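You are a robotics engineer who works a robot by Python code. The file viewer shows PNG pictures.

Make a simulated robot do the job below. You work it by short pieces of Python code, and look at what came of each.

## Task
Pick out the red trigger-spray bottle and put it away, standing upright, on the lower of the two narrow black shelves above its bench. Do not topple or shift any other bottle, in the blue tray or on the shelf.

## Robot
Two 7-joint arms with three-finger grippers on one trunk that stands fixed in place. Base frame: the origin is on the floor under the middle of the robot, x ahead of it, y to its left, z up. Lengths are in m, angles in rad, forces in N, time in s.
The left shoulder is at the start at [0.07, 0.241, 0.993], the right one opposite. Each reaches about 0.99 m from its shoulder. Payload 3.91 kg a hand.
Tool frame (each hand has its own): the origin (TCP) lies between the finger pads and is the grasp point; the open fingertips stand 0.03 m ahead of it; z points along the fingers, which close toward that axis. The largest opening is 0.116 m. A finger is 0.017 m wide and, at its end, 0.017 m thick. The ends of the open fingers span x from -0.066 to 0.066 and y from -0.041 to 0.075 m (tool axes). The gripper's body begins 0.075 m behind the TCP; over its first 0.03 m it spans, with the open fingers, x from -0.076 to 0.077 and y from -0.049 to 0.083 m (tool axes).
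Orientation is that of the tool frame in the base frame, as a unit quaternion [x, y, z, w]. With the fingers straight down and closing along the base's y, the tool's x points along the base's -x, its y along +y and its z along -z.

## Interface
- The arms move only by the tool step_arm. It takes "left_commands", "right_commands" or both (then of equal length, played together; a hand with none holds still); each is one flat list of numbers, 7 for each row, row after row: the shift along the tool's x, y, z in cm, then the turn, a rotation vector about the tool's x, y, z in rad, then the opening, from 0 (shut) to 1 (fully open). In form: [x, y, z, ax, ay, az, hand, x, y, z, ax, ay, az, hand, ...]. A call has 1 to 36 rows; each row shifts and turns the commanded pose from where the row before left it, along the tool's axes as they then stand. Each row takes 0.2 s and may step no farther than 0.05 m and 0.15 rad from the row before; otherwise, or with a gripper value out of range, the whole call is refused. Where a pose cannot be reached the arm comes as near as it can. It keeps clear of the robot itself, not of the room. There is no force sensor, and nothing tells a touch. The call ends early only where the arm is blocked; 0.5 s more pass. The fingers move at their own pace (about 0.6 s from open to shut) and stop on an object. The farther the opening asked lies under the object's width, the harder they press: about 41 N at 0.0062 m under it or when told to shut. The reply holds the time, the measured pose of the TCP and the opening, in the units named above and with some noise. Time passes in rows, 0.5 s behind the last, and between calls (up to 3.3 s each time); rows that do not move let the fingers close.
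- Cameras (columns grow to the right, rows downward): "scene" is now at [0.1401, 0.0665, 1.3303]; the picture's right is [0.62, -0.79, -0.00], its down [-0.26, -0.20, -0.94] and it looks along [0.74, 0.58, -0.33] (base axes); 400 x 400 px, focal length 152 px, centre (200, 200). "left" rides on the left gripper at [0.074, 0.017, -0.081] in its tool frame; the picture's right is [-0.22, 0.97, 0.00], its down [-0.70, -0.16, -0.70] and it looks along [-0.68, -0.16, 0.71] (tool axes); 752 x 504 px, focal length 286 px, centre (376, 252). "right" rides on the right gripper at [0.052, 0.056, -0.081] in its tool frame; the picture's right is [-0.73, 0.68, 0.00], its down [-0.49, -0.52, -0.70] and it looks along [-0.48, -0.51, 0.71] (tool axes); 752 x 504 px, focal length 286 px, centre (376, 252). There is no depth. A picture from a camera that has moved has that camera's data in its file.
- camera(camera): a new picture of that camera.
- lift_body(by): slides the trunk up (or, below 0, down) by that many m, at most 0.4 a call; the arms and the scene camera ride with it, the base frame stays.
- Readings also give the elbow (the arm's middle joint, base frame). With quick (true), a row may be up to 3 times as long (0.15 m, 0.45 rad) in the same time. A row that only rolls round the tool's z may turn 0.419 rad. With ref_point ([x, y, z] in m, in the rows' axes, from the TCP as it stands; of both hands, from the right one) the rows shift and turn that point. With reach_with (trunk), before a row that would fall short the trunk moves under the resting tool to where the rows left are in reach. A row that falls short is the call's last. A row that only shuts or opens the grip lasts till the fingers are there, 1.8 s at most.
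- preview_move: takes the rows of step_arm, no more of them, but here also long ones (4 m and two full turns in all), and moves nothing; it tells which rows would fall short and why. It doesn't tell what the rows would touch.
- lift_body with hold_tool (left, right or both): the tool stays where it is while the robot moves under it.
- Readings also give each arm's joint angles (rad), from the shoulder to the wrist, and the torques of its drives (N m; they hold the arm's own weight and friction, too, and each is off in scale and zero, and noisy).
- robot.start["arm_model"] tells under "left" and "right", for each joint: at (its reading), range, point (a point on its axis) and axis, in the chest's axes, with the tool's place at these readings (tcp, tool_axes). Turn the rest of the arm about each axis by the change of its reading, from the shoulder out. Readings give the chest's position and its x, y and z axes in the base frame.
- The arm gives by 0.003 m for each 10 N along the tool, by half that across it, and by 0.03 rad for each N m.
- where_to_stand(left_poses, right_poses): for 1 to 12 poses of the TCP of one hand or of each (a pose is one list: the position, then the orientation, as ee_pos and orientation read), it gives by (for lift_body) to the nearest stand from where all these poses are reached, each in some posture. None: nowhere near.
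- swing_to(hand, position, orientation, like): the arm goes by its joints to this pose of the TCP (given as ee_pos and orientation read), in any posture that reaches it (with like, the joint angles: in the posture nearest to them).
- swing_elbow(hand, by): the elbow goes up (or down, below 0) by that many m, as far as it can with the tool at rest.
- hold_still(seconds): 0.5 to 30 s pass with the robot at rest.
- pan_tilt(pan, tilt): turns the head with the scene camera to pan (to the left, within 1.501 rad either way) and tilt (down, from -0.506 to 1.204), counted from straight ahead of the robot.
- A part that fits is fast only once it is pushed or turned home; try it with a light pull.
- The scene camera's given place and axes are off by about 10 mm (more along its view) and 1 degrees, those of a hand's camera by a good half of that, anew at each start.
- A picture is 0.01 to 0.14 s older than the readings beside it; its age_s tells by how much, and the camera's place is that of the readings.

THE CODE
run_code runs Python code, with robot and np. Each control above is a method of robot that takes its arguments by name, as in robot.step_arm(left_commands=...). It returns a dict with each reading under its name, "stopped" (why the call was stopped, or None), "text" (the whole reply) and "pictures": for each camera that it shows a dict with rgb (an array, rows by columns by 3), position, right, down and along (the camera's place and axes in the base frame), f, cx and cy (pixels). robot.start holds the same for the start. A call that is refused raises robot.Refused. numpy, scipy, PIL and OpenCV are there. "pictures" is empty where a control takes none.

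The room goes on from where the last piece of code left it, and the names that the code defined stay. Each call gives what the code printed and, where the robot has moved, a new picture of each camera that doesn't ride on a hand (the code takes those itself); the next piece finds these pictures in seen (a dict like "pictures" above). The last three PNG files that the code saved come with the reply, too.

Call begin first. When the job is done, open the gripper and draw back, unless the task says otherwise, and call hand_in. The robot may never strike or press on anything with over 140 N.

Request:
begin()

```text
The code runs in /workdir/runs/start0.
time_s: 0.0
left_ee_pos: [0.6143, 0.2397, 1.2821]
left_orientation: [0.0, 1.0, 0.0, 0.0]
left_width: 0.1158
left_joint angles: [2.634, 0.063, 0.199, 0.595, 1.077, -2.808, 1.311]
left_joint torques: [15.66, -1.84, 0.98, -9.71, 0.05, -0.01, 0.08]
left_elbow: [0.2773, 0.2564, 1.3024]
right_ee_pos: [0.6139, -0.2403, 1.281]
right_orientation: [0.001, 1.0, 0.0, -0.001]
right_width: 0.1162
right_joint angles: [2.634, 0.051, 0.162, 0.588, 1.751, 2.817, 1.941]
right_joint torques: [20.87, 0.91, 2.74, -9.51, 0.01, 0.31, -0.16]
right_elbow: [0.2793, -0.2551, 1.3034]
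trunk travel left (down, up): [-0.53, 0.31]
chest position: [0.0041, -0.0, 0.9928]
chest axes: [[1.0, 0.0, -0.0041], [0.0, 1.0, 0.0], [0.0041, 0.0, 1.0]]
head pan, tilt: [0.667, 0.339]
at 0 s; pictures: scene
```

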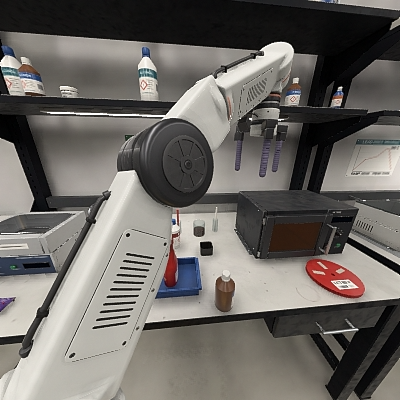

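```python
from PIL import Image
import json
print(robot.start.keys())
for k,v in robot.start.items():
    if k not in ('pictures','text'): print(k, v)
def save(p,name,scale=1):
    im=Image.fromarray(np.asarray(p['rgb']).astype(np.uint8))
    if scale!=1: im=im.resize((int(im.width*scale),int(im.height*scale)),Image.LANCZOS)
    im.save(name)
P={}
for c in ['scene','left','right']:
    r=robot.camera(camera=c)
    p=r['pictures'][c]; P[c]=p
    print(c,{k:v for k,v in p.items() if k!='rgb'})
    save(p,c+'.png',2.5 if c=='scene' else 1.5)
```

```text
dict_keys(['stopped', 'text', 'time_s', 'left_ee_pos', 'left_orientation', 'left_width', 'left_joint angles', 'left_joint torques', 'left_elbow', 'right_ee_pos', 'right_orientation', 'right_width', 'right_joint angles', 'right_joint torques', 'right_elbow', 'trunk travel left (down, up)', 'chest position', 'chest axes', 'head pan, tilt', 'pictures', 'arm_model'])
stopped None
time_s 0.0
left_ee_pos [0.6143, 0.2397, 1.2821]
left_orientation [0.0, 1.0, 0.0, 0.0]
left_width 0.1158
left_joint angles [2.634, 0.063, 0.199, 0.595, 1.077, -2.808, 1.311]
left_joint torques [15.66, -1.84, 0.98, -9.71, 0.05, -0.01, 0.08]
left_elbow [0.2773, 0.2564, 1.3024]
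right_ee_pos [0.6139, -0.2403, 1.281]
right_orientation [0.001, 1.0, 0.0, -0.001]
right_width 0.1162
right_joint angles [2.634, 0.051, 0.162, 0.588, 1.751, 2.817, 1.941]
right_joint torques [20.87, 0.91, 2.74, -9.51, 0.01, 0.31, -0.16]
right_elbow [0.2793, -0.2551, 1.3034]
trunk travel left (down, up) [-0.53, 0.31]
chest position [0.0041, -0.0, 0.9928]
chest axes [[1.0, 0.0, -0.0041], [0.0, 1.0, 0.0], [0.0041, 0.0, 1.0]]
head pan, tilt [0.667, 0.339]
arm_model {'left': {'at': [2.6337, 0.06196, 0.19862, 0.59428, 1.07634, -2.80771, 1.31161], 'range': [[-1.15192, 2.96706], [-0.40143, 2.56563], [-2.56563, 2.56563], [0.03491, 2.51327], [-2.86234, 2.86234], [-2.86234, 2.86234], [-3.00197, 3.00197]], 'point': [[0.0659, 0.1651, 0.0006], [0.0659, 0.241, 0.0007], [0.1194, 0.2478, 0.0977], [0.2724, 0.2575, 0.3091], [0.368, 0.2566, 0.3955], [0.6022, 0.241, 0.5189], [0.6026, 0.241, 0.4639]], 'axis': [[0.0, -1.0, 0.0], [-0.8758, 0.0, 0.4827], [-0.4818, -0.0619, -0.8741], [0.1434, 0.9785, -0.1484], [-0.8833, 0.0589, -0.4652], [-0.841, -0.2219, 0.4935], [-0.0079, -0.0004, 1.0]], 'slides': [False, False, False, False, False, False, False], 'tcp': [0.604, 0.241, 0.2939], 'tool_axes': [[-1.0, 0.0003, -0.0079], [0.0003, 1.0, 0.0004], [0.0079, 0.0004, -1.0]]}, 'right': {'at': [2.633, 0.04974, 0.16162, 0.58748, 1.75057, 2.81626, 1.94168], 'range': [[-1.15192, 2.96706], [-0.40143, 2.56563], [-2.56563, 2.56563], [0.03491, 2.51327], [-2.86234, 2.86234], [-2.86234, 2.86234], [-3.00197, 3.00197]], 'point': [[0.0659, -0.1651, 0.0006], [0.0659, -0.241, 0.0006], [0.1195, -0.2465, 0.0977], [0.2729, -0.2542, 0.309], [0.3682, -0.2535, 0.3957], [0.6023, -0.2409, 0.5196], [0.6027, -0.2408, 0.4646]], 'axis': [[0.0, -1.0, 0.0], [0.8754, 0.0, -0.4834], [0.4828, -0.0498, 0.8743], [-0.1172, 0.9857, 0.1208], [0.8828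, 0.0477, 0.4673], [0.8109, 0.314, -0.4938], [0.0078, 0.0003, -1.0]], 'slides': [False, False, False, False, False, False, False], 'tcp': [0.604, -0.2408, 0.2946], 'tool_axes': [[-1.0, -0.0001, -0.0078], [-0.0001, 1.0, 0.0003], [0.0078, 0.0003, -1.0]]}}
scene {'position': array([0.1401, 0.0665, 1.3303]), 'right': array([ 0.618 , -0.7862, -0.0025]), 'down': array([-0.2645, -0.2049, -0.9424]), 'along': array([ 0.7404,  0.583 , -0.3346]), 'f': 151.6, 'cx': 200.0, 'cy': 200.0, 'age_s': 0.037}
left {'position': array([0.5398, 0.2586, 1.3618]), 'right': array([ 2.257e-01,  9.742e-01, -3.000e-04]), 'down': array([ 0.696 , -0.161 ,  0.6998]), 'along': array([ 0.6817, -0.1581, -0.7143]), 'f': 286.3, 'cx': 376.0, 'cy': 252.0, 'age_s': 0.037}
right {'position': array([ 0.5623, -0.1848,  1.3631]), 'right': array([ 7.308e-01,  6.826e-01, -3.000e-04]), 'down': array([ 0.4878, -0.5218,  0.6999]), 'along': array([ 0.4775, -0.5116, -0.7143]), 'f': 286.3, 'cx': 376.0, 'cy': 252.0, 'age_s': 0.022}
at 0 s; pictures: scene.png, left.png, right.png
```

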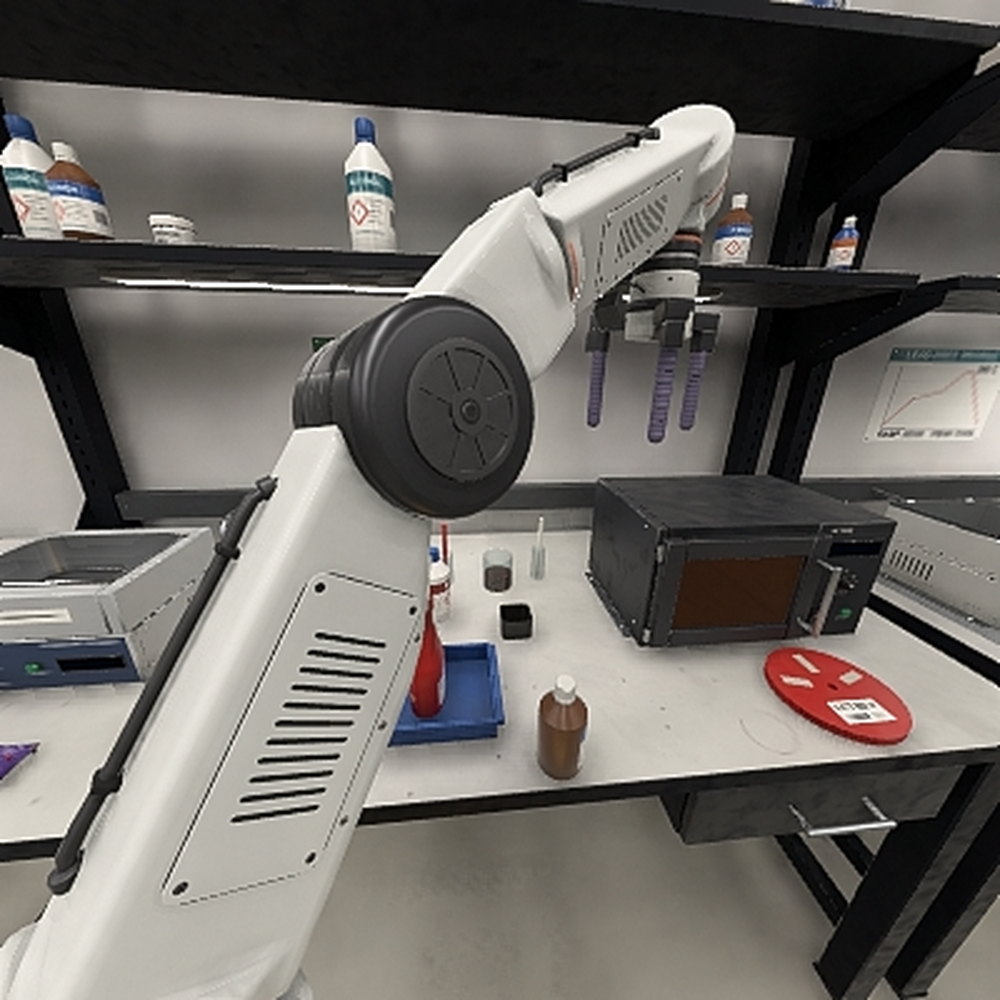

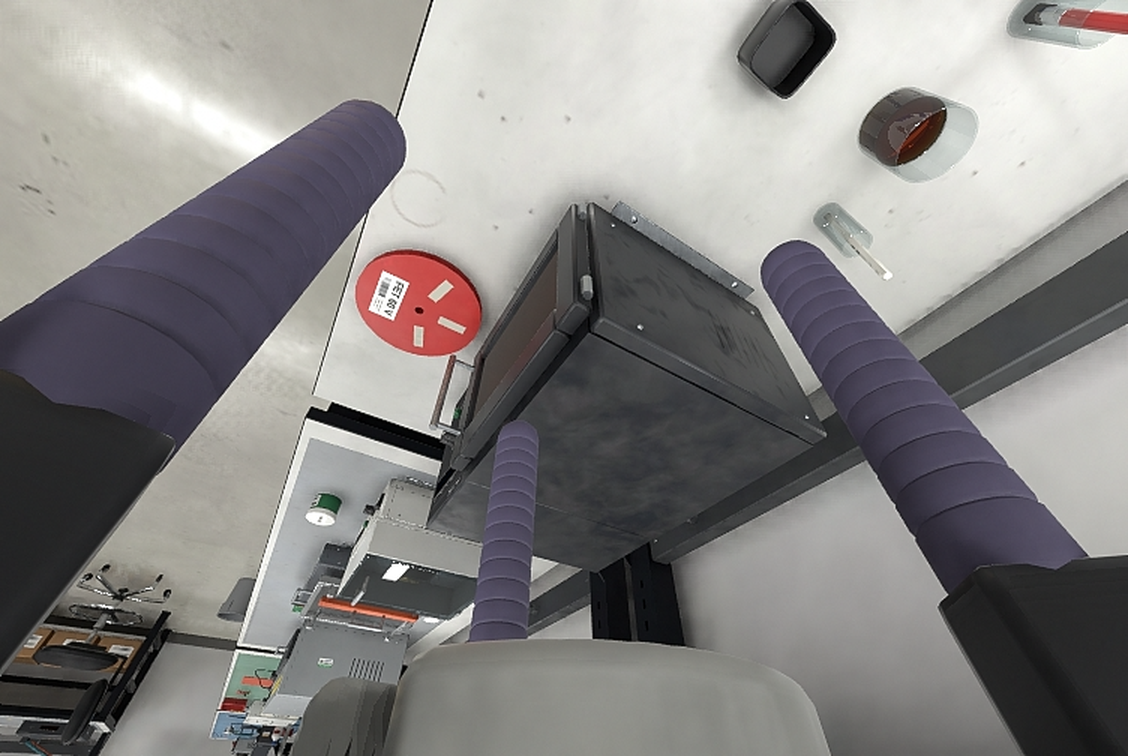

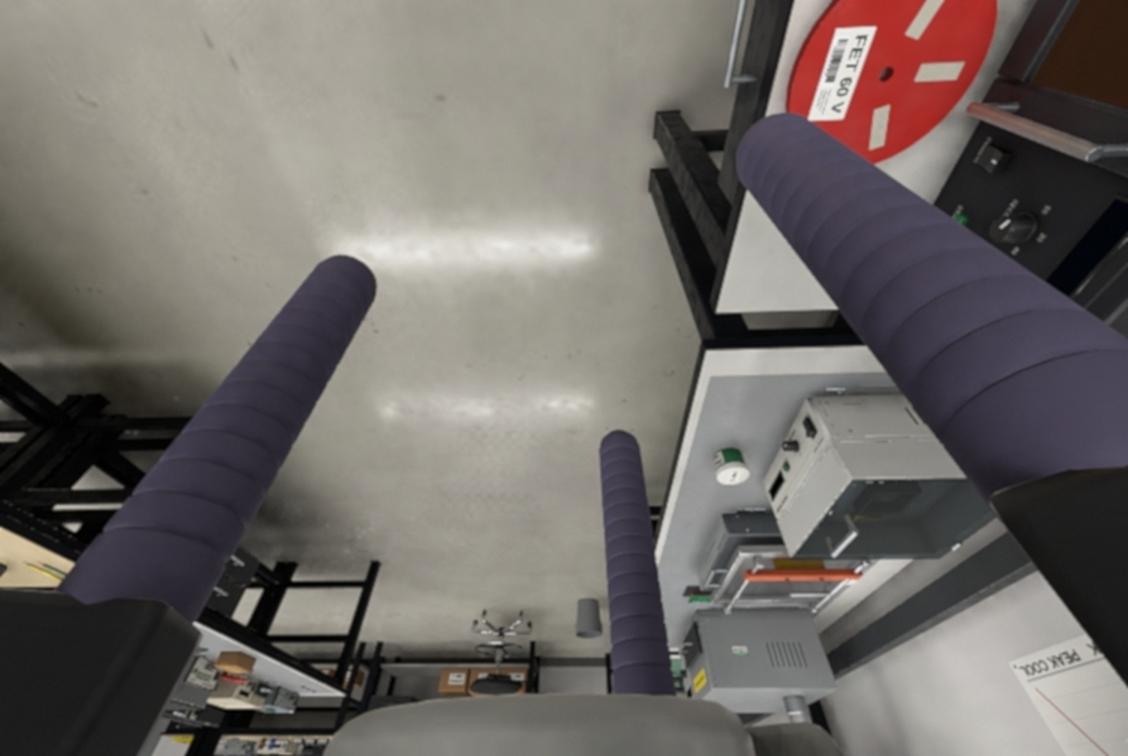

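```python
from scipy.spatial.transform import Rotation as Rot
np.set_printoptions(precision=4,suppress=True)
def ray(p,u,v,s=1):
    u=u/s;v=v/s
    d=np.array(p['along'])+np.array(p['right'])*(u-p['cx'])/p['f']+np.array(p['down'])*(v-p['cy'])/p['f']
    return np.array(p['position']),d/np.linalg.norm(d)
def tri(*rays):
    A=np.zeros((3,3));b=np.zeros(3)
    for o,d in rays:
        M=np.eye(3)-np.outer(d,d);A+=M;b+=M@o
    x=np.linalg.solve(A,b)
    return x,[round(float(np.linalg.norm(np.cross(x-o,d))),4) for o,d in rays]
def onz(r,z):
    o,d=r;return o+d*(z-o[2])/d[2]
def proj(p,X):
    d=np.array(X)-np.array(p['position']);z=d@np.array(p['along'])
    return np.array([p['cx']+p['f']*(d@np.array(p['right']))/z,p['cy']+p['f']*(d@np.array(p['down']))/z])
S,L,R_=P['scene'],P['left'],P['right']
print(tri(ray(S,833,686,2.5),ray(L,418,310,1.5),ray(R_,886,74,1.5)))
print(tri(ray(S,516,615,2.5),ray(L,790,47,1.5)))
print(tri(ray(S,541,518,2.5),ray(L,890,276,1.5)))
print('mw top corner',tri(ray(S,660,530,2.5),ray(L,594,325,1.5)))
for z in [0.74,0.76,0.78,0.8]:
    print(z,onz(ray(S,370,808,2.5),z),onz(ray(S,990,748,2.5),z),onz(ray(S,0,842,2.5),z),onz(ray(L,430,0,1.5),z),onz(ray(L,314,395,1.5),z), 'bottle',onz(ray(S,427,712,2.5),z))
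```

```text
(array([ 0.8477, -0.0405,  0.8461]), [0.0207, 0.0086, 0.0133])
(array([0.6462, 0.4368, 0.8716]), [0.0092, 0.0092])
(array([0.8176, 0.4952, 1.0081]), [0.0113, 0.0113])
mw top corner (array([0.7739, 0.2255, 1.0614]), [0.0075, 0.0075])
0.74 [0.3084 0.4349 0.74  ] [ 0.9851 -0.2845  0.74  ] [-0.0165  0.7835  0.74  ] [0.5392 0.1088 0.74  ] [ 1.0633 -0.4041  0.74  ] bottle [0.4646 0.4913 0.74  ]
0.76 [0.3027 0.4224 0.76  ] [ 0.9565 -0.2726  0.76  ] [-0.0112  0.7592  0.76  ] [0.5392 0.1137 0.76  ] [ 1.0464 -0.3828  0.76  ] bottle [0.4536 0.4769 0.76  ]
0.78 [0.297  0.4099 0.78  ] [ 0.9278 -0.2607  0.78  ] [-0.0059  0.7349  0.78  ] [0.5392 0.1185 0.78  ] [ 1.0296 -0.3615  0.78  ] bottle [0.4426 0.4625 0.78  ]
0.8 [0.2913 0.3974 0.8   ] [ 0.8992 -0.2488  0.8   ] [-0.0006  0.7106  0.8   ] [0.5392 0.1233 0.8   ] [ 1.0127 -0.3402  0.8   ] bottle [0.4316 0.4481 0.8   ]
at 0 s; pictures: none, as the robot has not moved
```

```python
r=robot.pan_tilt(pan=1.45,tilt=0.4); A1=r['pictures']['scene']; save(A1,'a1.png',2.5)
r=robot.pan_tilt(pan=-0.6,tilt=0.4); A2=r['pictures']['scene']; save(A2,'a2.png',2.5)
r=robot.pan_tilt(pan=0.75,tilt=-0.1); A3=r['pictures']['scene']; save(A3,'a3.png',2.5)
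for a in (A1,A2,A3): print({k:v for k,v in a.items() if k!='rgb'})
print(r['text'])
```

```text
Traceback (most recent call last):
  File "code3", line 2, in <module>
    r=robot.pan_tilt(pan=1.45,tilt=0.4); A1=r['pictures']['scene']; save(A1,'a1.png',2.5)
                                            ~~~~~~~~~~~~~^^^^^^^^^
KeyError: 'scene'
at 2 s; pictures: scene
```

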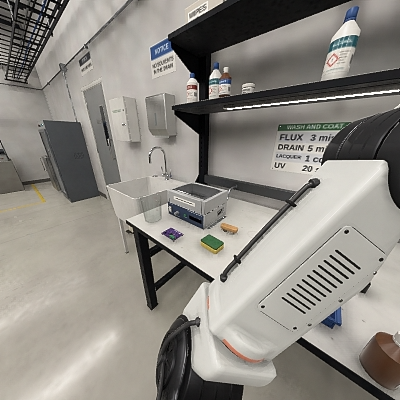

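```python
def cam(c): return robot.camera(camera=c)['pictures'][c]
A1=cam('scene'); save(A1,'a1.png',2.5)
r=robot.pan_tilt(pan=-0.6,tilt=0.4); A2=cam('scene'); save(A2,'a2.png',2.5)
r=robot.pan_tilt(pan=0.75,tilt=-0.1); A3=cam('scene'); save(A3,'a3.png',2.5)
for a in (A1,A2,A3): print({k:v for k,v in a.items() if k!='rgb'})
print(r['text'])
```

```text
{'position': array([0.0683, 0.1058, 1.324 ]), 'right': array([ 0.9926, -0.1213, -0.004 ]), 'down': array([-0.0509, -0.3862, -0.921 ]), 'along': array([ 0.1101,  0.9144, -0.3895]), 'f': 151.6, 'cx': 200.0, 'cy': 200.0, 'age_s': 0.022}
{'position': array([ 0.1433, -0.0603,  1.3237]), 'right': array([-0.5659, -0.8245,  0.0023]), 'down': array([-0.3245,  0.2201, -0.9199]), 'along': array([ 0.7579, -0.5213, -0.3921]), 'f': 151.6, 'cx': 200.0, 'cy': 200.0, 'age_s': 0.021}
{'position': array([0.1303, 0.0698, 1.3768]), 'right': array([ 0.6827, -0.7307, -0.0028]), 'down': array([ 0.0675,  0.0669, -0.9955]), 'along': array([0.7276, 0.6794, 0.095 ]), 'f': 151.6, 'cx': 200.0, 'cy': 200.0, 'age_s': 0.018}
time_s: 5.8
left_ee_pos: [0.6142, 0.2396, 1.2819]
left_orientation: [0.0, 1.0, 0.0, -0.001]
left_width: 0.1158
left_joint angles: [2.632, 0.061, 0.199, 0.593, 1.082, -2.813, 1.316]
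left_joint torques: [15.2, -1.95, 1.18, -10.0, 0.12, -0.07, 0.16]
left_elbow: [0.28, 0.2563, 1.3027]
right_ee_pos: [0.6137, -0.2401, 1.2808]
right_orientation: [0.001, 1.0, 0.0, -0.002]
right_width: 0.1162
right_joint angles: [2.632, 0.049, 0.161, 0.586, 1.749, 2.82, 1.937]
right_joint torques: [20.07, 0.62, 2.13, -9.65, 0.03, 0.32, -0.09]
right_elbow: [0.2793, -0.2551, 1.3034]
trunk travel left (down, up): [-0.53, 0.31]
chest position: [0.004, -0.0, 0.9928]
chest axes: [[1.0, 0.0, -0.0041], [0.0, 1.0, 0.0], [0.0041, 0.0, 1.0]]
head pan, tilt: [0.752, -0.098]
at 6 s; pictures: scene, a1.png, a2.png, a3.png
```

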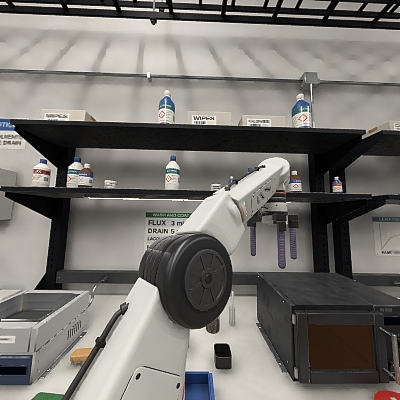

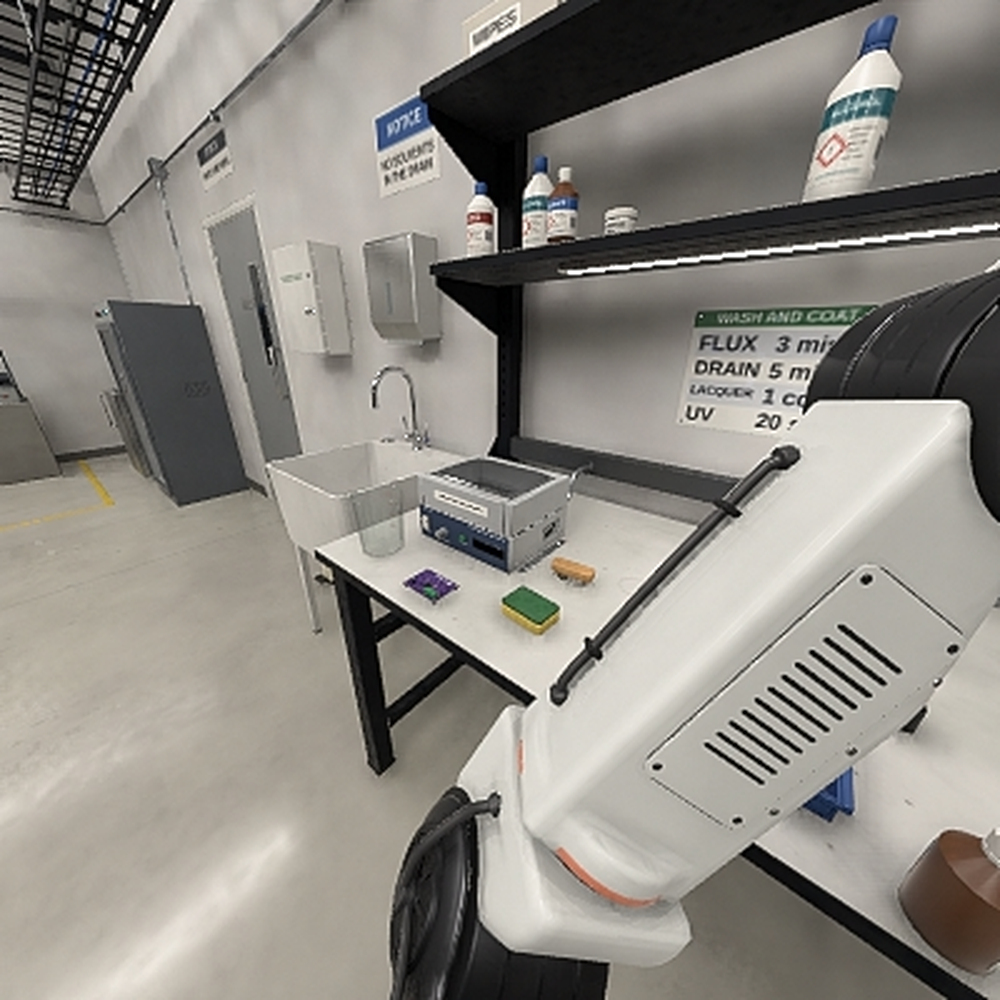

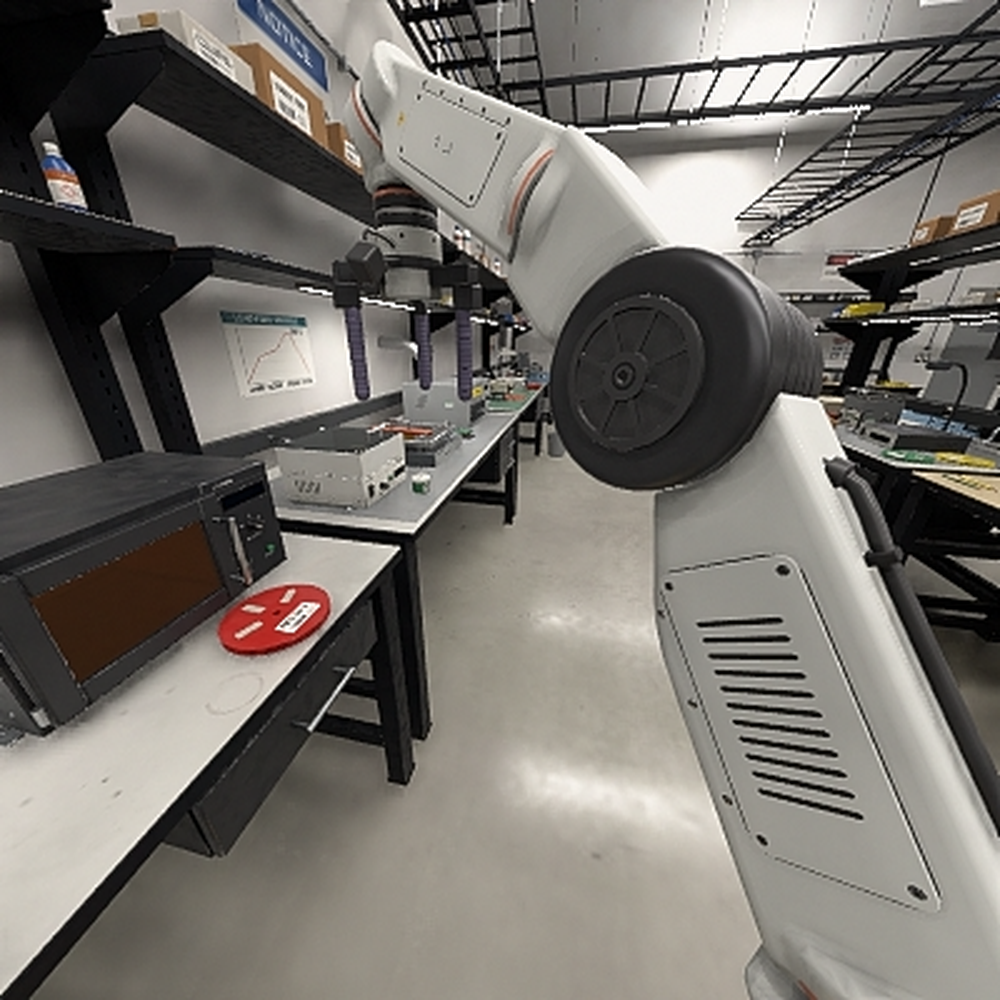

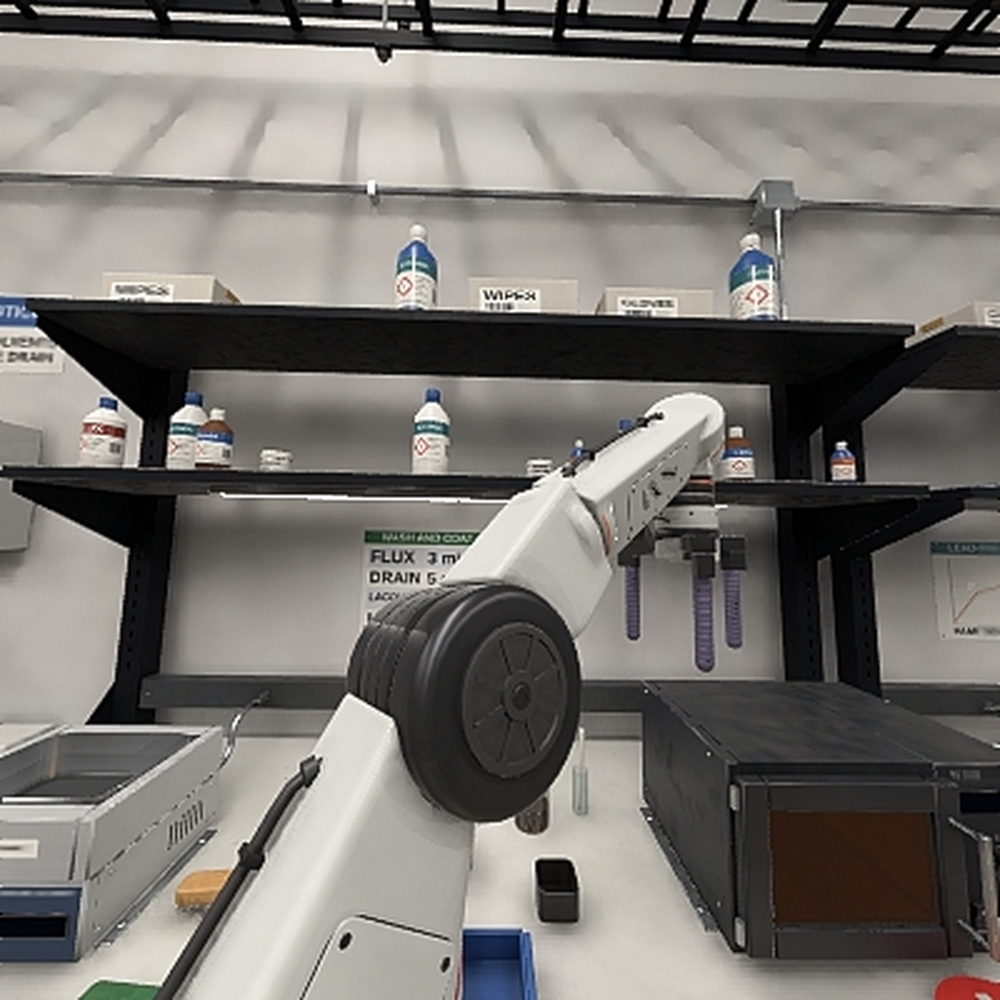

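```python
print('low R',tri(ray(A3,930,486,2.5),ray(A2,175,238,2.5),ray(S,918,275,2.5)))
print('low L',tri(ray(A3,2,467,2.5),ray(A1,431,265,2.5)))
print('up L',tri(ray(A3,27,298,2.5),ray(A1,420,88,2.5)))
print('bottle top',tri(ray(A3,432,389,2.5),ray(A1,884,17,2.5),ray(S,365,118,2.5)))
print('bottle top R',tri(ray(A3,841,442,2.5),ray(A2,50,143,2.5),ray(S,851,216,2.5)))
AM=robot.start['arm_model']
def fk(side,q,chest=None,full=False):
    m=AM[side]
    if chest is None: chest=CH
    cp,ca=chest
    Rm=np.eye(3);t=np.zeros(3);pts=[]
    for i in range(7):
        a=np.array(m['axis'][i]);a=a/np.linalg.norm(a);p=np.array(m['point'][i])
        pts.append(Rm@p+t)
        Ri=Rot.from_rotvec(a*(q[i]-m['at'][i])).as_matrix()
        t=t+Rm@(p-Ri@p);Rm=Rm@Ri
    tcp=Rm@np.array(m['tcp'])+t
    ax=Rm@np.array(m['tool_axes']).T
    C=np.array(ca).T
    if full: return C@tcp+cp,C@ax,[C@p+cp for p in pts]
    return C@tcp+cp,C@ax
def chest_of(r): return (np.array(r['chest position']),np.array(r['chest axes']))
CH=chest_of(r)
for s in ('left','right'):
    print(fk(s,r[s+'_joint angles'],full=True))
```

```text
low R (array([ 1.0915, -0.0326,  1.4677]), [0.0098, 0.0135, 0.0038])
low L (array([0.0325, 1.0298, 1.4765]), [0.0105, 0.0105])
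up L (array([0.03  , 1.1029, 1.7839]), [0.0114, 0.0114])
bottle top (array([0.5525, 0.633 , 1.6511]), [0.0049, 0.0063, 0.0053])
bottle top R (array([1.0162, 0.0714, 1.5483]), [0.0105, 0.0137, 0.0038])
(array([0.6094, 0.2403, 1.2837]), array([[-1.    ,  0.0018,  0.0019],
       [ 0.0018,  1.    ,  0.0003],
       [-0.0019,  0.0003, -1.    ]]), [array([0.0699, 0.1651, 0.9931]), array([0.0699, 0.241 , 0.9932]), array([0.124 , 0.2477, 1.0899]), array([0.2782, 0.2571, 1.3004]), array([0.3742, 0.2561, 1.3864]), array([0.6089, 0.2403, 1.5087]), array([0.609 , 0.2403, 1.4537])])
(array([ 0.6093, -0.2403,  1.2849]), array([[-1.    , -0.0018,  0.003 ],
       [-0.0018,  1.    ,  0.0012],
       [-0.003 ,  0.0011, -1.    ]]), [array([ 0.0699, -0.1651,  0.9931]), array([ 0.0699, -0.241 ,  0.9931]), array([ 0.124 , -0.2464,  1.09  ]), array([ 0.2785, -0.2539,  1.3005]), array([ 0.3741, -0.2532,  1.3868]), array([ 0.6087, -0.2406,  1.5099]), array([ 0.6088, -0.2405,  1.4549])])
at 6 s; pictures: none, as the robot has not moved
```

```python
def show(r):
    for k in ['stopped','time_s','left_ee_pos','left_orientation','left_width','left_joint angles','left_joint torques','left_elbow','right_ee_pos','right_orientation','right_joint angles','right_elbow','trunk travel left (down, up)']:
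        print(k,r.get(k))
r=robot.lift_body(by=0.29,hold_tool='left'); show(r); CH=chest_of(r)
robot.pan_tilt(pan=0.75,tilt=0.3)
B1=cam('scene'); save(B1,'b1.png',2.5)
```

```text
stopped None
time_s 10.7
left_ee_pos [0.6143, 0.2418, 1.2796]
left_orientation [0.0, 1.0, 0.0, -0.001]
left_width 0.1158
left_joint angles [2.766, 0.138, 0.133, 1.571, 0.225, -1.44, 0.553]
left_joint torques [14.65, -2.7, 3.26, -11.73, 0.12, -0.14, 0.13]
left_elbow [0.2351, 0.2871, 1.613]
right_ee_pos [0.6152, -0.2401, 1.5718]
right_orientation [0.001, 1.0, 0.0, -0.002]
right_joint angles [2.632, 0.045, 0.15, 0.583, 1.749, 2.829, 1.925]
right_elbow [0.2805, -0.2522, 1.5907]
trunk travel left (down, up) [-0.82, 0.02]
at 12 s; pictures: scene, b1.png
```

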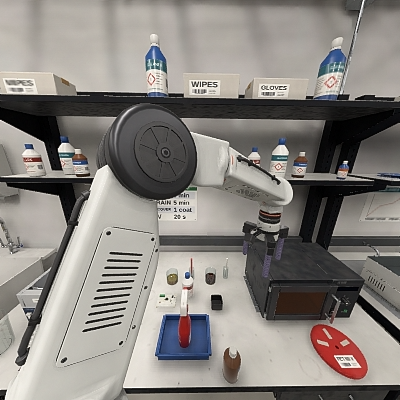

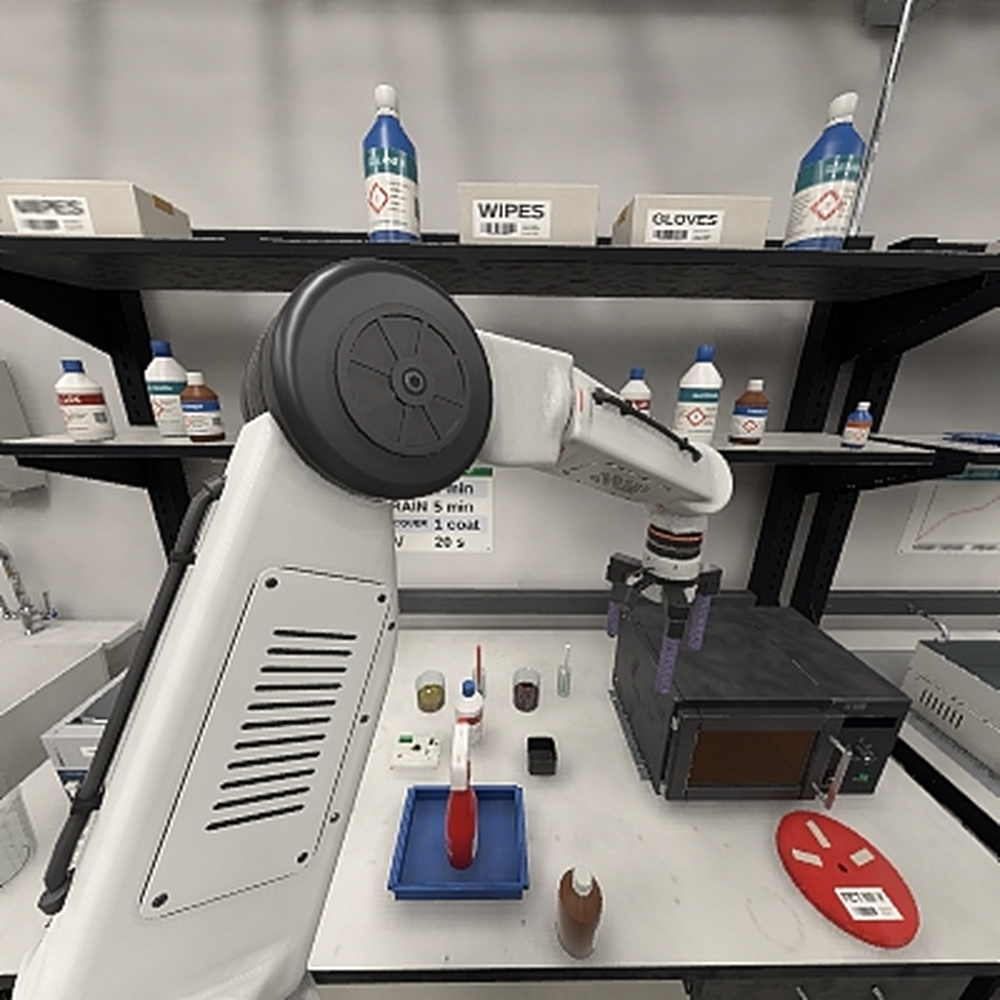

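```python
rows=[[0,0,0,0,0,-2.2/8,1.0]]*8
r=robot.step_arm(left_commands=[float(v) for row in rows for v in row]); show(r)
print(r['pictures'].keys())
L1=cam('left'); save(L1,'l1.png',1.5)
print({k:v for k,v in L1.items() if k!='rgb'})
```

```text
stopped None
time_s 14.7
left_ee_pos [0.6119, 0.24, 1.2811]
left_orientation [0.892, -0.453, -0.002, 0.001]
left_width 0.1158
left_joint angles [2.747, -0.25, -0.243, 1.574, 0.764, -1.477, 2.379]
left_joint torques [14.08, 1.5, -6.59, -11.09, 0.13, -0.02, 0.07]
left_elbow [0.2351, 0.1569, 1.6054]
right_ee_pos [0.6149, -0.2406, 1.5721]
right_orientation [0.001, 1.0, 0.0, -0.002]
right_joint angles [2.634, 0.047, 0.154, 0.588, 1.752, 2.82, 1.934]
right_elbow [0.2759, -0.2557, 1.5914]
trunk travel left (down, up) [-0.82, 0.02]
dict_keys([])
{'position': array([0.6412, 0.1692, 1.3609]), 'right': array([-0.9196, -0.3927,  0.0034]), 'down': array([-0.2776,  0.656 ,  0.7019]), 'along': array([-0.2779,  0.6446, -0.7123]), 'f': 286.3, 'cx': 376.0, 'cy': 252.0, 'age_s': 0.024}
at 15 s; pictures: scene, l1.png
```

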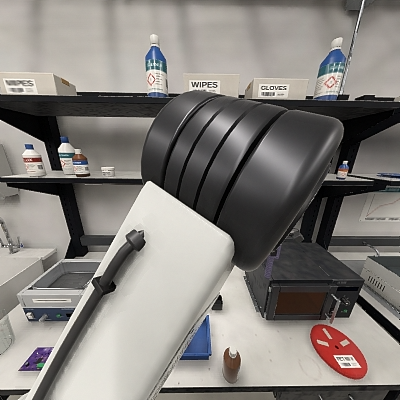

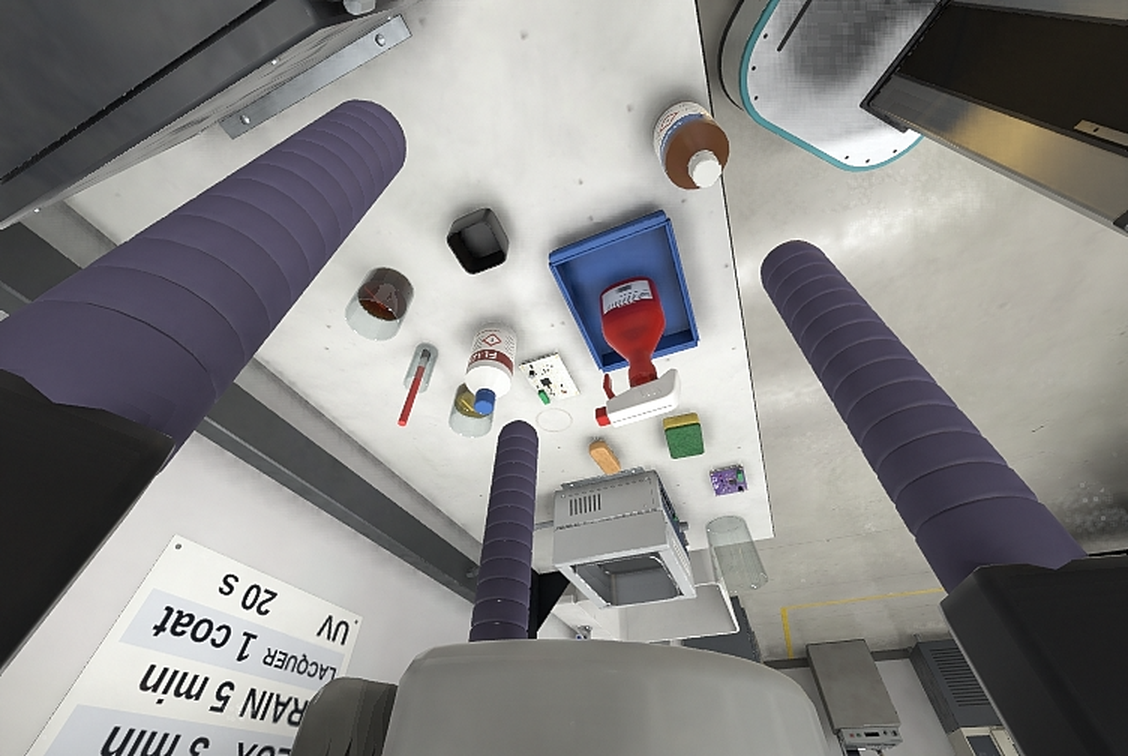

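```python
from PIL import ImageDraw
def crop(p,box,name,scale=6,marks=(),grid=10):
    im=Image.fromarray(np.asarray(p['rgb']).astype(np.uint8)).crop(box)
    im=im.resize((int(im.width*scale),int(im.height*scale)),Image.BICUBIC)
    d=ImageDraw.Draw(im)
    if grid:
        for u in range((box[0]//grid+1)*grid,box[2],grid):
            x=(u-box[0])*scale; d.line([x,0,x,8],fill=(255,255,0)); d.text((x+2,8),str(u),fill=(255,128,0))
        for v in range((box[1]//grid+1)*grid,box[3],grid):
            y=(v-box[1])*scale; d.line([0,y,8,y],fill=(255,255,0)); d.text((10,y-5),str(v),fill=(255,128,0))
    for m in marks:
        u,v=proj(p,m); x=(u-box[0])*scale;y=(v-box[1])*scale
        d.ellipse([x-3,y-3,x+3,y+3],outline=(0,255,0))
    im.save(name)
crop(L1,(350,130,490,300),'c1.png',6)
crop(B1,(145,265,255,390),'c2.png',8)
```

```text
at 15 s; pictures: c1.png, c2.png
```

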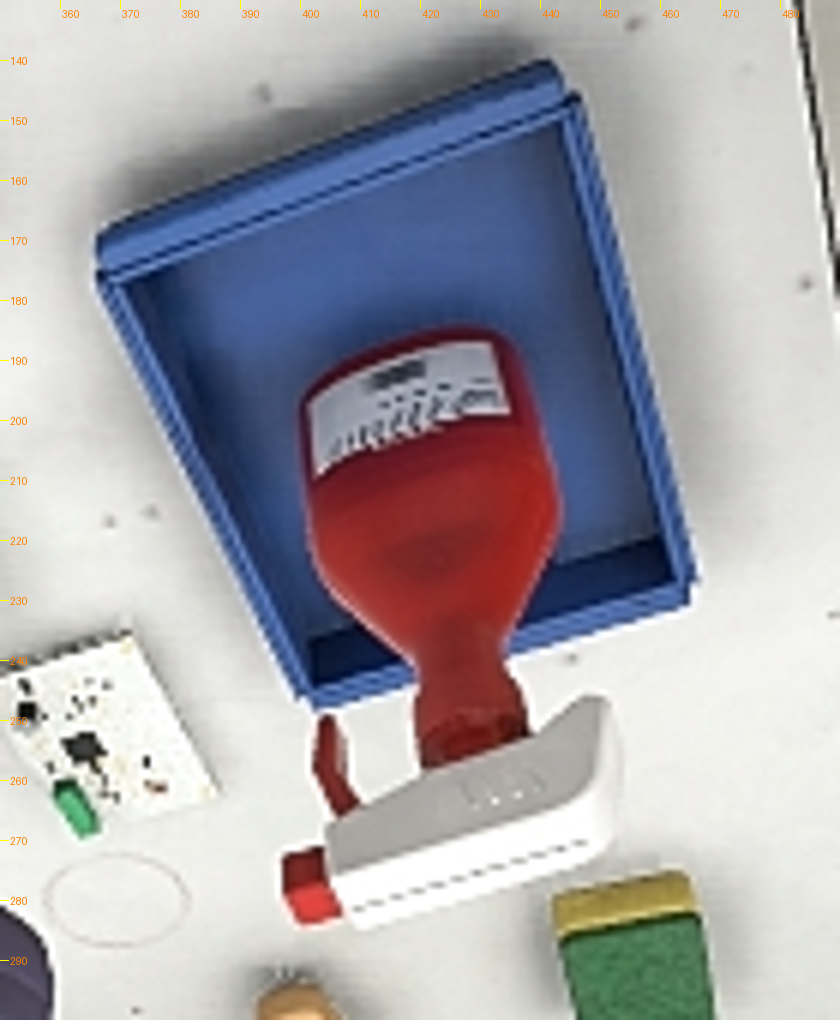

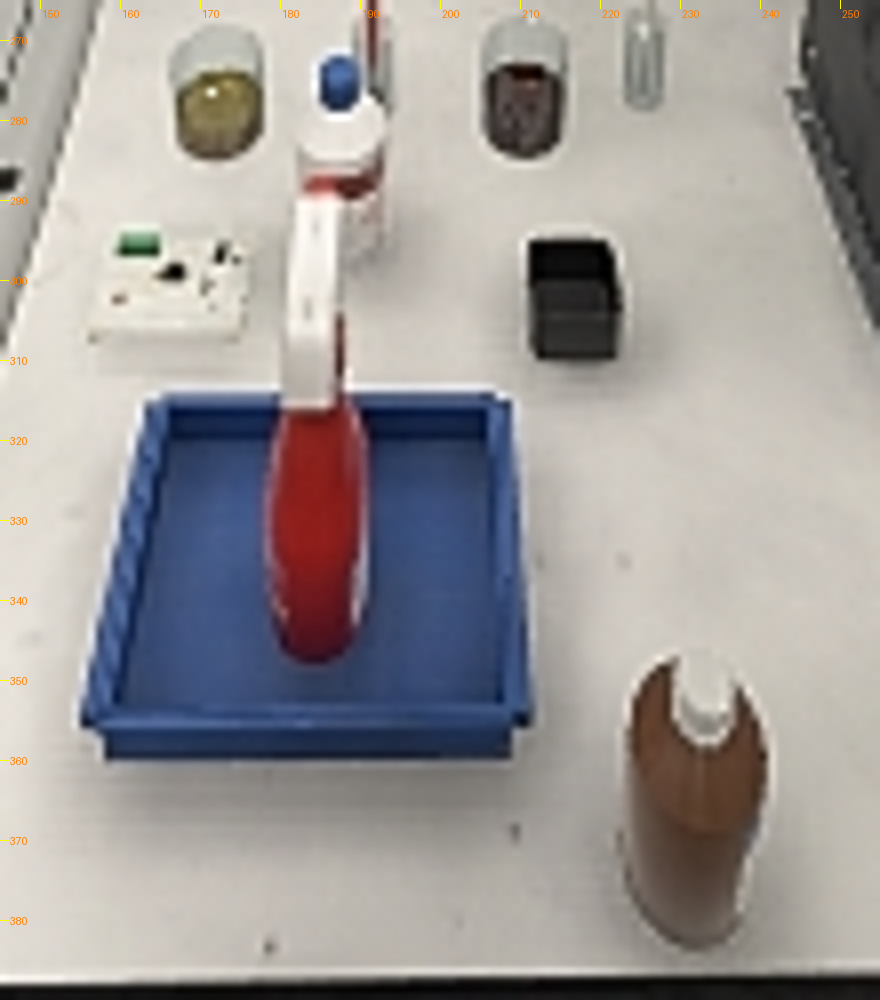

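```python
print('nozzle top',tri(ray(L1,401,282),ray(B1,185.2,287.3)))
print('head rear top',tri(ray(L1,450,270),ray(B1,183.5,308)))
print('head rear low',tri(ray(L1,451,247),ray(B1,183.5,316)))
print('tray FR',tri(ray(L1,446,146),ray(B1,211.5,355.5)))
print('tray FL',tri(ray(L1,465.5,228),ray(B1,155,355.5)))
print('tray BL',tri(ray(L1,400,247.5),ray(B1,163,314.5)))
print('tray BR',tri(ray(L1,366,176),ray(B1,208.5,314.5)))
print('brown cap',tri(ray(L1,706,173,1.5),ray(B1,233,351.5)))
print('blue cap',tri(ray(L1,484,408,1.5),ray(B1,187.3,274)))
print('speck',tri(ray(L1,394,145.5),ray(B1,223,335)))
print('speck',tri(ray(L1,455.5,133.5),ray(B1,209.3,369)))
print('speck',tri(ray(L1,484,177),ray(B1,178.6,383.3)))
print('pcb corner',tri(ray(L1,386,263),ray(B1,156.5,307)))
```

```text
nozzle top (array([0.4654, 0.4737, 1.0701]), [0.0033, 0.0033])
head rear top (array([0.4054, 0.4196, 1.0629]), [0.0081, 0.0081])
head rear low (array([0.4013, 0.414 , 1.0222]), [0.0028, 0.0028])
tray FR (array([0.4423, 0.3117, 0.8752]), [0.0098, 0.0098])
tray FL (array([0.294 , 0.4669, 0.8672]), [0.0013, 0.0013])
tray BL (array([0.4038, 0.5752, 0.8712]), [0.0011, 0.0011])
tray BR (array([0.5499, 0.4153, 0.8851]), [0.009, 0.009])
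brown cap (array([0.4685, 0.2379, 0.9562]), [0.0091, 0.0091])
blue cap (array([0.5721, 0.5799, 0.9992]), [0.0036, 0.0036])
speck (array([0.528 , 0.3282, 0.8875]), [0.0224, 0.0224])
speck (array([0.4215, 0.3017, 0.8328]), [0.0064, 0.0064])
speck (array([0.3169, 0.3558, 0.8339]), [0.0043, 0.0043])
pcb corner (array([0.4076, 0.6426, 0.8609]), [0.0039, 0.0039])
at 15 s; pictures: none, as the robot has not moved
```

```python
from scipy.optimize import least_squares
th=np.radians(43.5); nv=np.array([np.cos(th),np.sin(th),0]); tv=np.array([-np.sin(th),np.cos(th),0]); zv=np.array([0,0,1.])
def b2w(n,t,z): return n*nv+t*tv+z*zv
def w2b(p): return np.array([p@nv,p@tv,p[2]])
def onplane(r,p0,nn):
    o,d=r;return o+d*((p0-o)@nn)/(d@nn)
c0=np.array([0.43,0.44,0.9]); print(w2b(c0))
for name,uv in dict(baseR=(435,186),baseL=(401,196),shR=(443.5,214),shL=(402,222),neckR=(434.5,238),neckL=(419,241),headrear=(452,247),headtoprear=(452,270),nozz=(399,283),trig=(404,249)).items():
    print(name,w2b(onplane(ray(L1,*uv),c0,tv)))
def Rtool(az,pitch,up):
    z=np.array([np.cos(az)*np.cos(pitch),np.sin(az)*np.cos(pitch),-np.sin(pitch)])
    u=np.array([np.cos(az)*np.sin(pitch),np.sin(az)*np.sin(pitch),np.cos(pitch)])
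    w=np.cross(z,u)
    a=np.radians(up)
    x=u*np.cos(a)-w*np.sin(a); y=np.cross(z,x)
    return np.stack([x,y,z],1)
def ik(side,pos,Rm,q0,chest=None,w=0.002):
    lo,hi=np.array(AM[side]['range']).T
    q0=np.clip(q0,lo+0.03,hi-0.03)
    def f(q):
        p,A=fk(side,q,chest)
        return np.r_[p-pos,0.3*Rot.from_matrix(A@Rm.T).as_rotvec(),w*(q-q0)]
    s=least_squares(f,q0,bounds=(lo+0.02,hi-0.02),max_nfev=60)
    return s.x,np.linalg.norm(s.fun[:6])
rng=np.random.default_rng(0)
import time
t0=time.time()
for up in (300,60,0):
    Rm=Rtool(np.radians(42),np.radians(20),up)
    for nm,pos in (('pre',np.array([0.43,0.44,0.92])-0.1*Rm[:,2]),('grasp',np.array([0.43,0.44,0.92])),('place',np.array([0.47,0.74,1.55]))):
        for j5 in (-1.5,1.5):
            q0=np.array([-0.5,0.4,0,2.0,j5,np.sign(j5)*-1,0]) if nm!='place' else np.array([1.2,0.5,-0.3,1.5,j5,-np.sign(j5),0])
            q,e=ik('left',pos,Rm,q0)
            pts=fk('left',q,full=True)[2]
            print(up,nm,q.round(2),round(e,4),'elbow',pts[3].round(2),w2b(pts[3]).round(2))
print(time.time()-t0)
```

```text
[0.6148 0.0232 0.9   ]
baseR [0.5764 0.0232 0.8434]
baseL [0.6497 0.0232 0.8414]
shR [0.5753 0.0232 0.9393]
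shL [0.6536 0.0232 0.9282]
neckR [0.6004 0.0232 0.9953]
neckL [0.6273 0.0232 0.9926]
headrear [0.5765 0.0232 1.0265]
headtoprear [0.5855 0.0232 1.0734]
nozz [0.6689 0.0232 1.0745]
trig [0.6552 0.0232 1.0024]
300 pre [ 0.59  1.28  1.45  2.49 -1.62  2.64 -0.03] 0.0169 elbow [0.14 0.59 1.17] [0.51 0.33 1.17]
300 pre [ 1.78 -0.31 -0.05  2.49 -1.63 -1.93  0.23] 0.0167 elbow [0.42 0.13 1.32] [ 0.4  -0.2   1.32]
300 grasp [ 0.8   1.38  1.37  2.35 -1.09  2.11  0.41] 0.0 elbow [0.14 0.6  1.21] [0.51 0.34 1.21]
300 grasp [ 1.73 -0.38 -0.34  2.34 -1.98 -1.57  0.16] 0.0001 elbow [0.42 0.11 1.31] [ 0.38 -0.21  1.31]
300 place [ 2.95 -0.08 -1.15  1.69  1.4  -0.56  1.08] 0.0001 elbow [0.16 0.24 1.65] [0.28 0.07 1.65]
300 place [ 2.73 -0.15 -1.37  1.7   1.73 -0.81  1.08] 0.0 elbow [0.22 0.22 1.62] [0.31 0.   1.62]
60 pre [ 1.77 -0.38 -0.08  2.49  0.33  1.85 -1.98] 0.0169 elbow [0.41 0.11 1.32] [ 0.37 -0.21  1.32]
60 pre [ 2.4   2.5  -0.24  2.49  2.67 -1.66 -0.1 ] 0.0169 elbow [-0.11  0.46  1.04] [0.23 0.41 1.04]
60 grasp [ 1.73 -0.38 -0.34  2.35  0.24  1.57 -1.82] 0.0001 elbow [0.42 0.11 1.31] [ 0.38 -0.21  1.31]
60 grasp [ 2.5   2.46 -0.07  2.35  2.84 -1.48 -0.2 ] 0.0001 elbow [-0.08  0.47  1.03] [0.27 0.39 1.03]
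60 place [ 2.51 -0.17 -1.59  1.69 -1.72  1.05 -0.45] 0.0 elbow [0.29 0.21 1.58] [ 0.35 -0.05  1.58]
60 place [ 2.95 -0.09 -1.16  1.74  1.57 -0.54  2.98] 0.0154 elbow [0.16 0.24 1.65] [0.28 0.07 1.65]
0 pre [ 1.76 -0.38 -0.1   2.49  0.31  1.84 -2.98] 0.0195 elbow [0.42 0.11 1.32] [ 0.37 -0.21  1.32]
0 pre [ 2.45  2.36 -0.31  2.49  2.79 -1.82 -1.  ] 0.0168 elbow [-0.08  0.49  1.06] [0.28 0.41 1.06]
0 grasp [ 1.73 -0.38 -0.34  2.35  0.24  1.57 -2.86] 0.0001 elbow [0.42 0.11 1.31] [ 0.38 -0.21  1.31]
0 grasp [ 2.5   2.46 -0.07  2.35  2.84 -1.48 -1.24] 0.0002 elbow [-0.08  0.47  1.03] [0.27 0.39 1.03]
0 place [ 2.62 -0.17 -1.48  1.69 -1.77  0.94 -1.47] 0.0 elbow [0.26 0.21 1.6 ] [ 0.33 -0.02  1.6 ]
0 place [ 2.76 -0.14 -1.34  1.7   1.69 -0.77  2.12] 0.0001 elbow [0.21 0.22 1.63] [0.31 0.01 1.63]
2.099358320236206
at 15 s; pictures: none, as the robot has not moved
```

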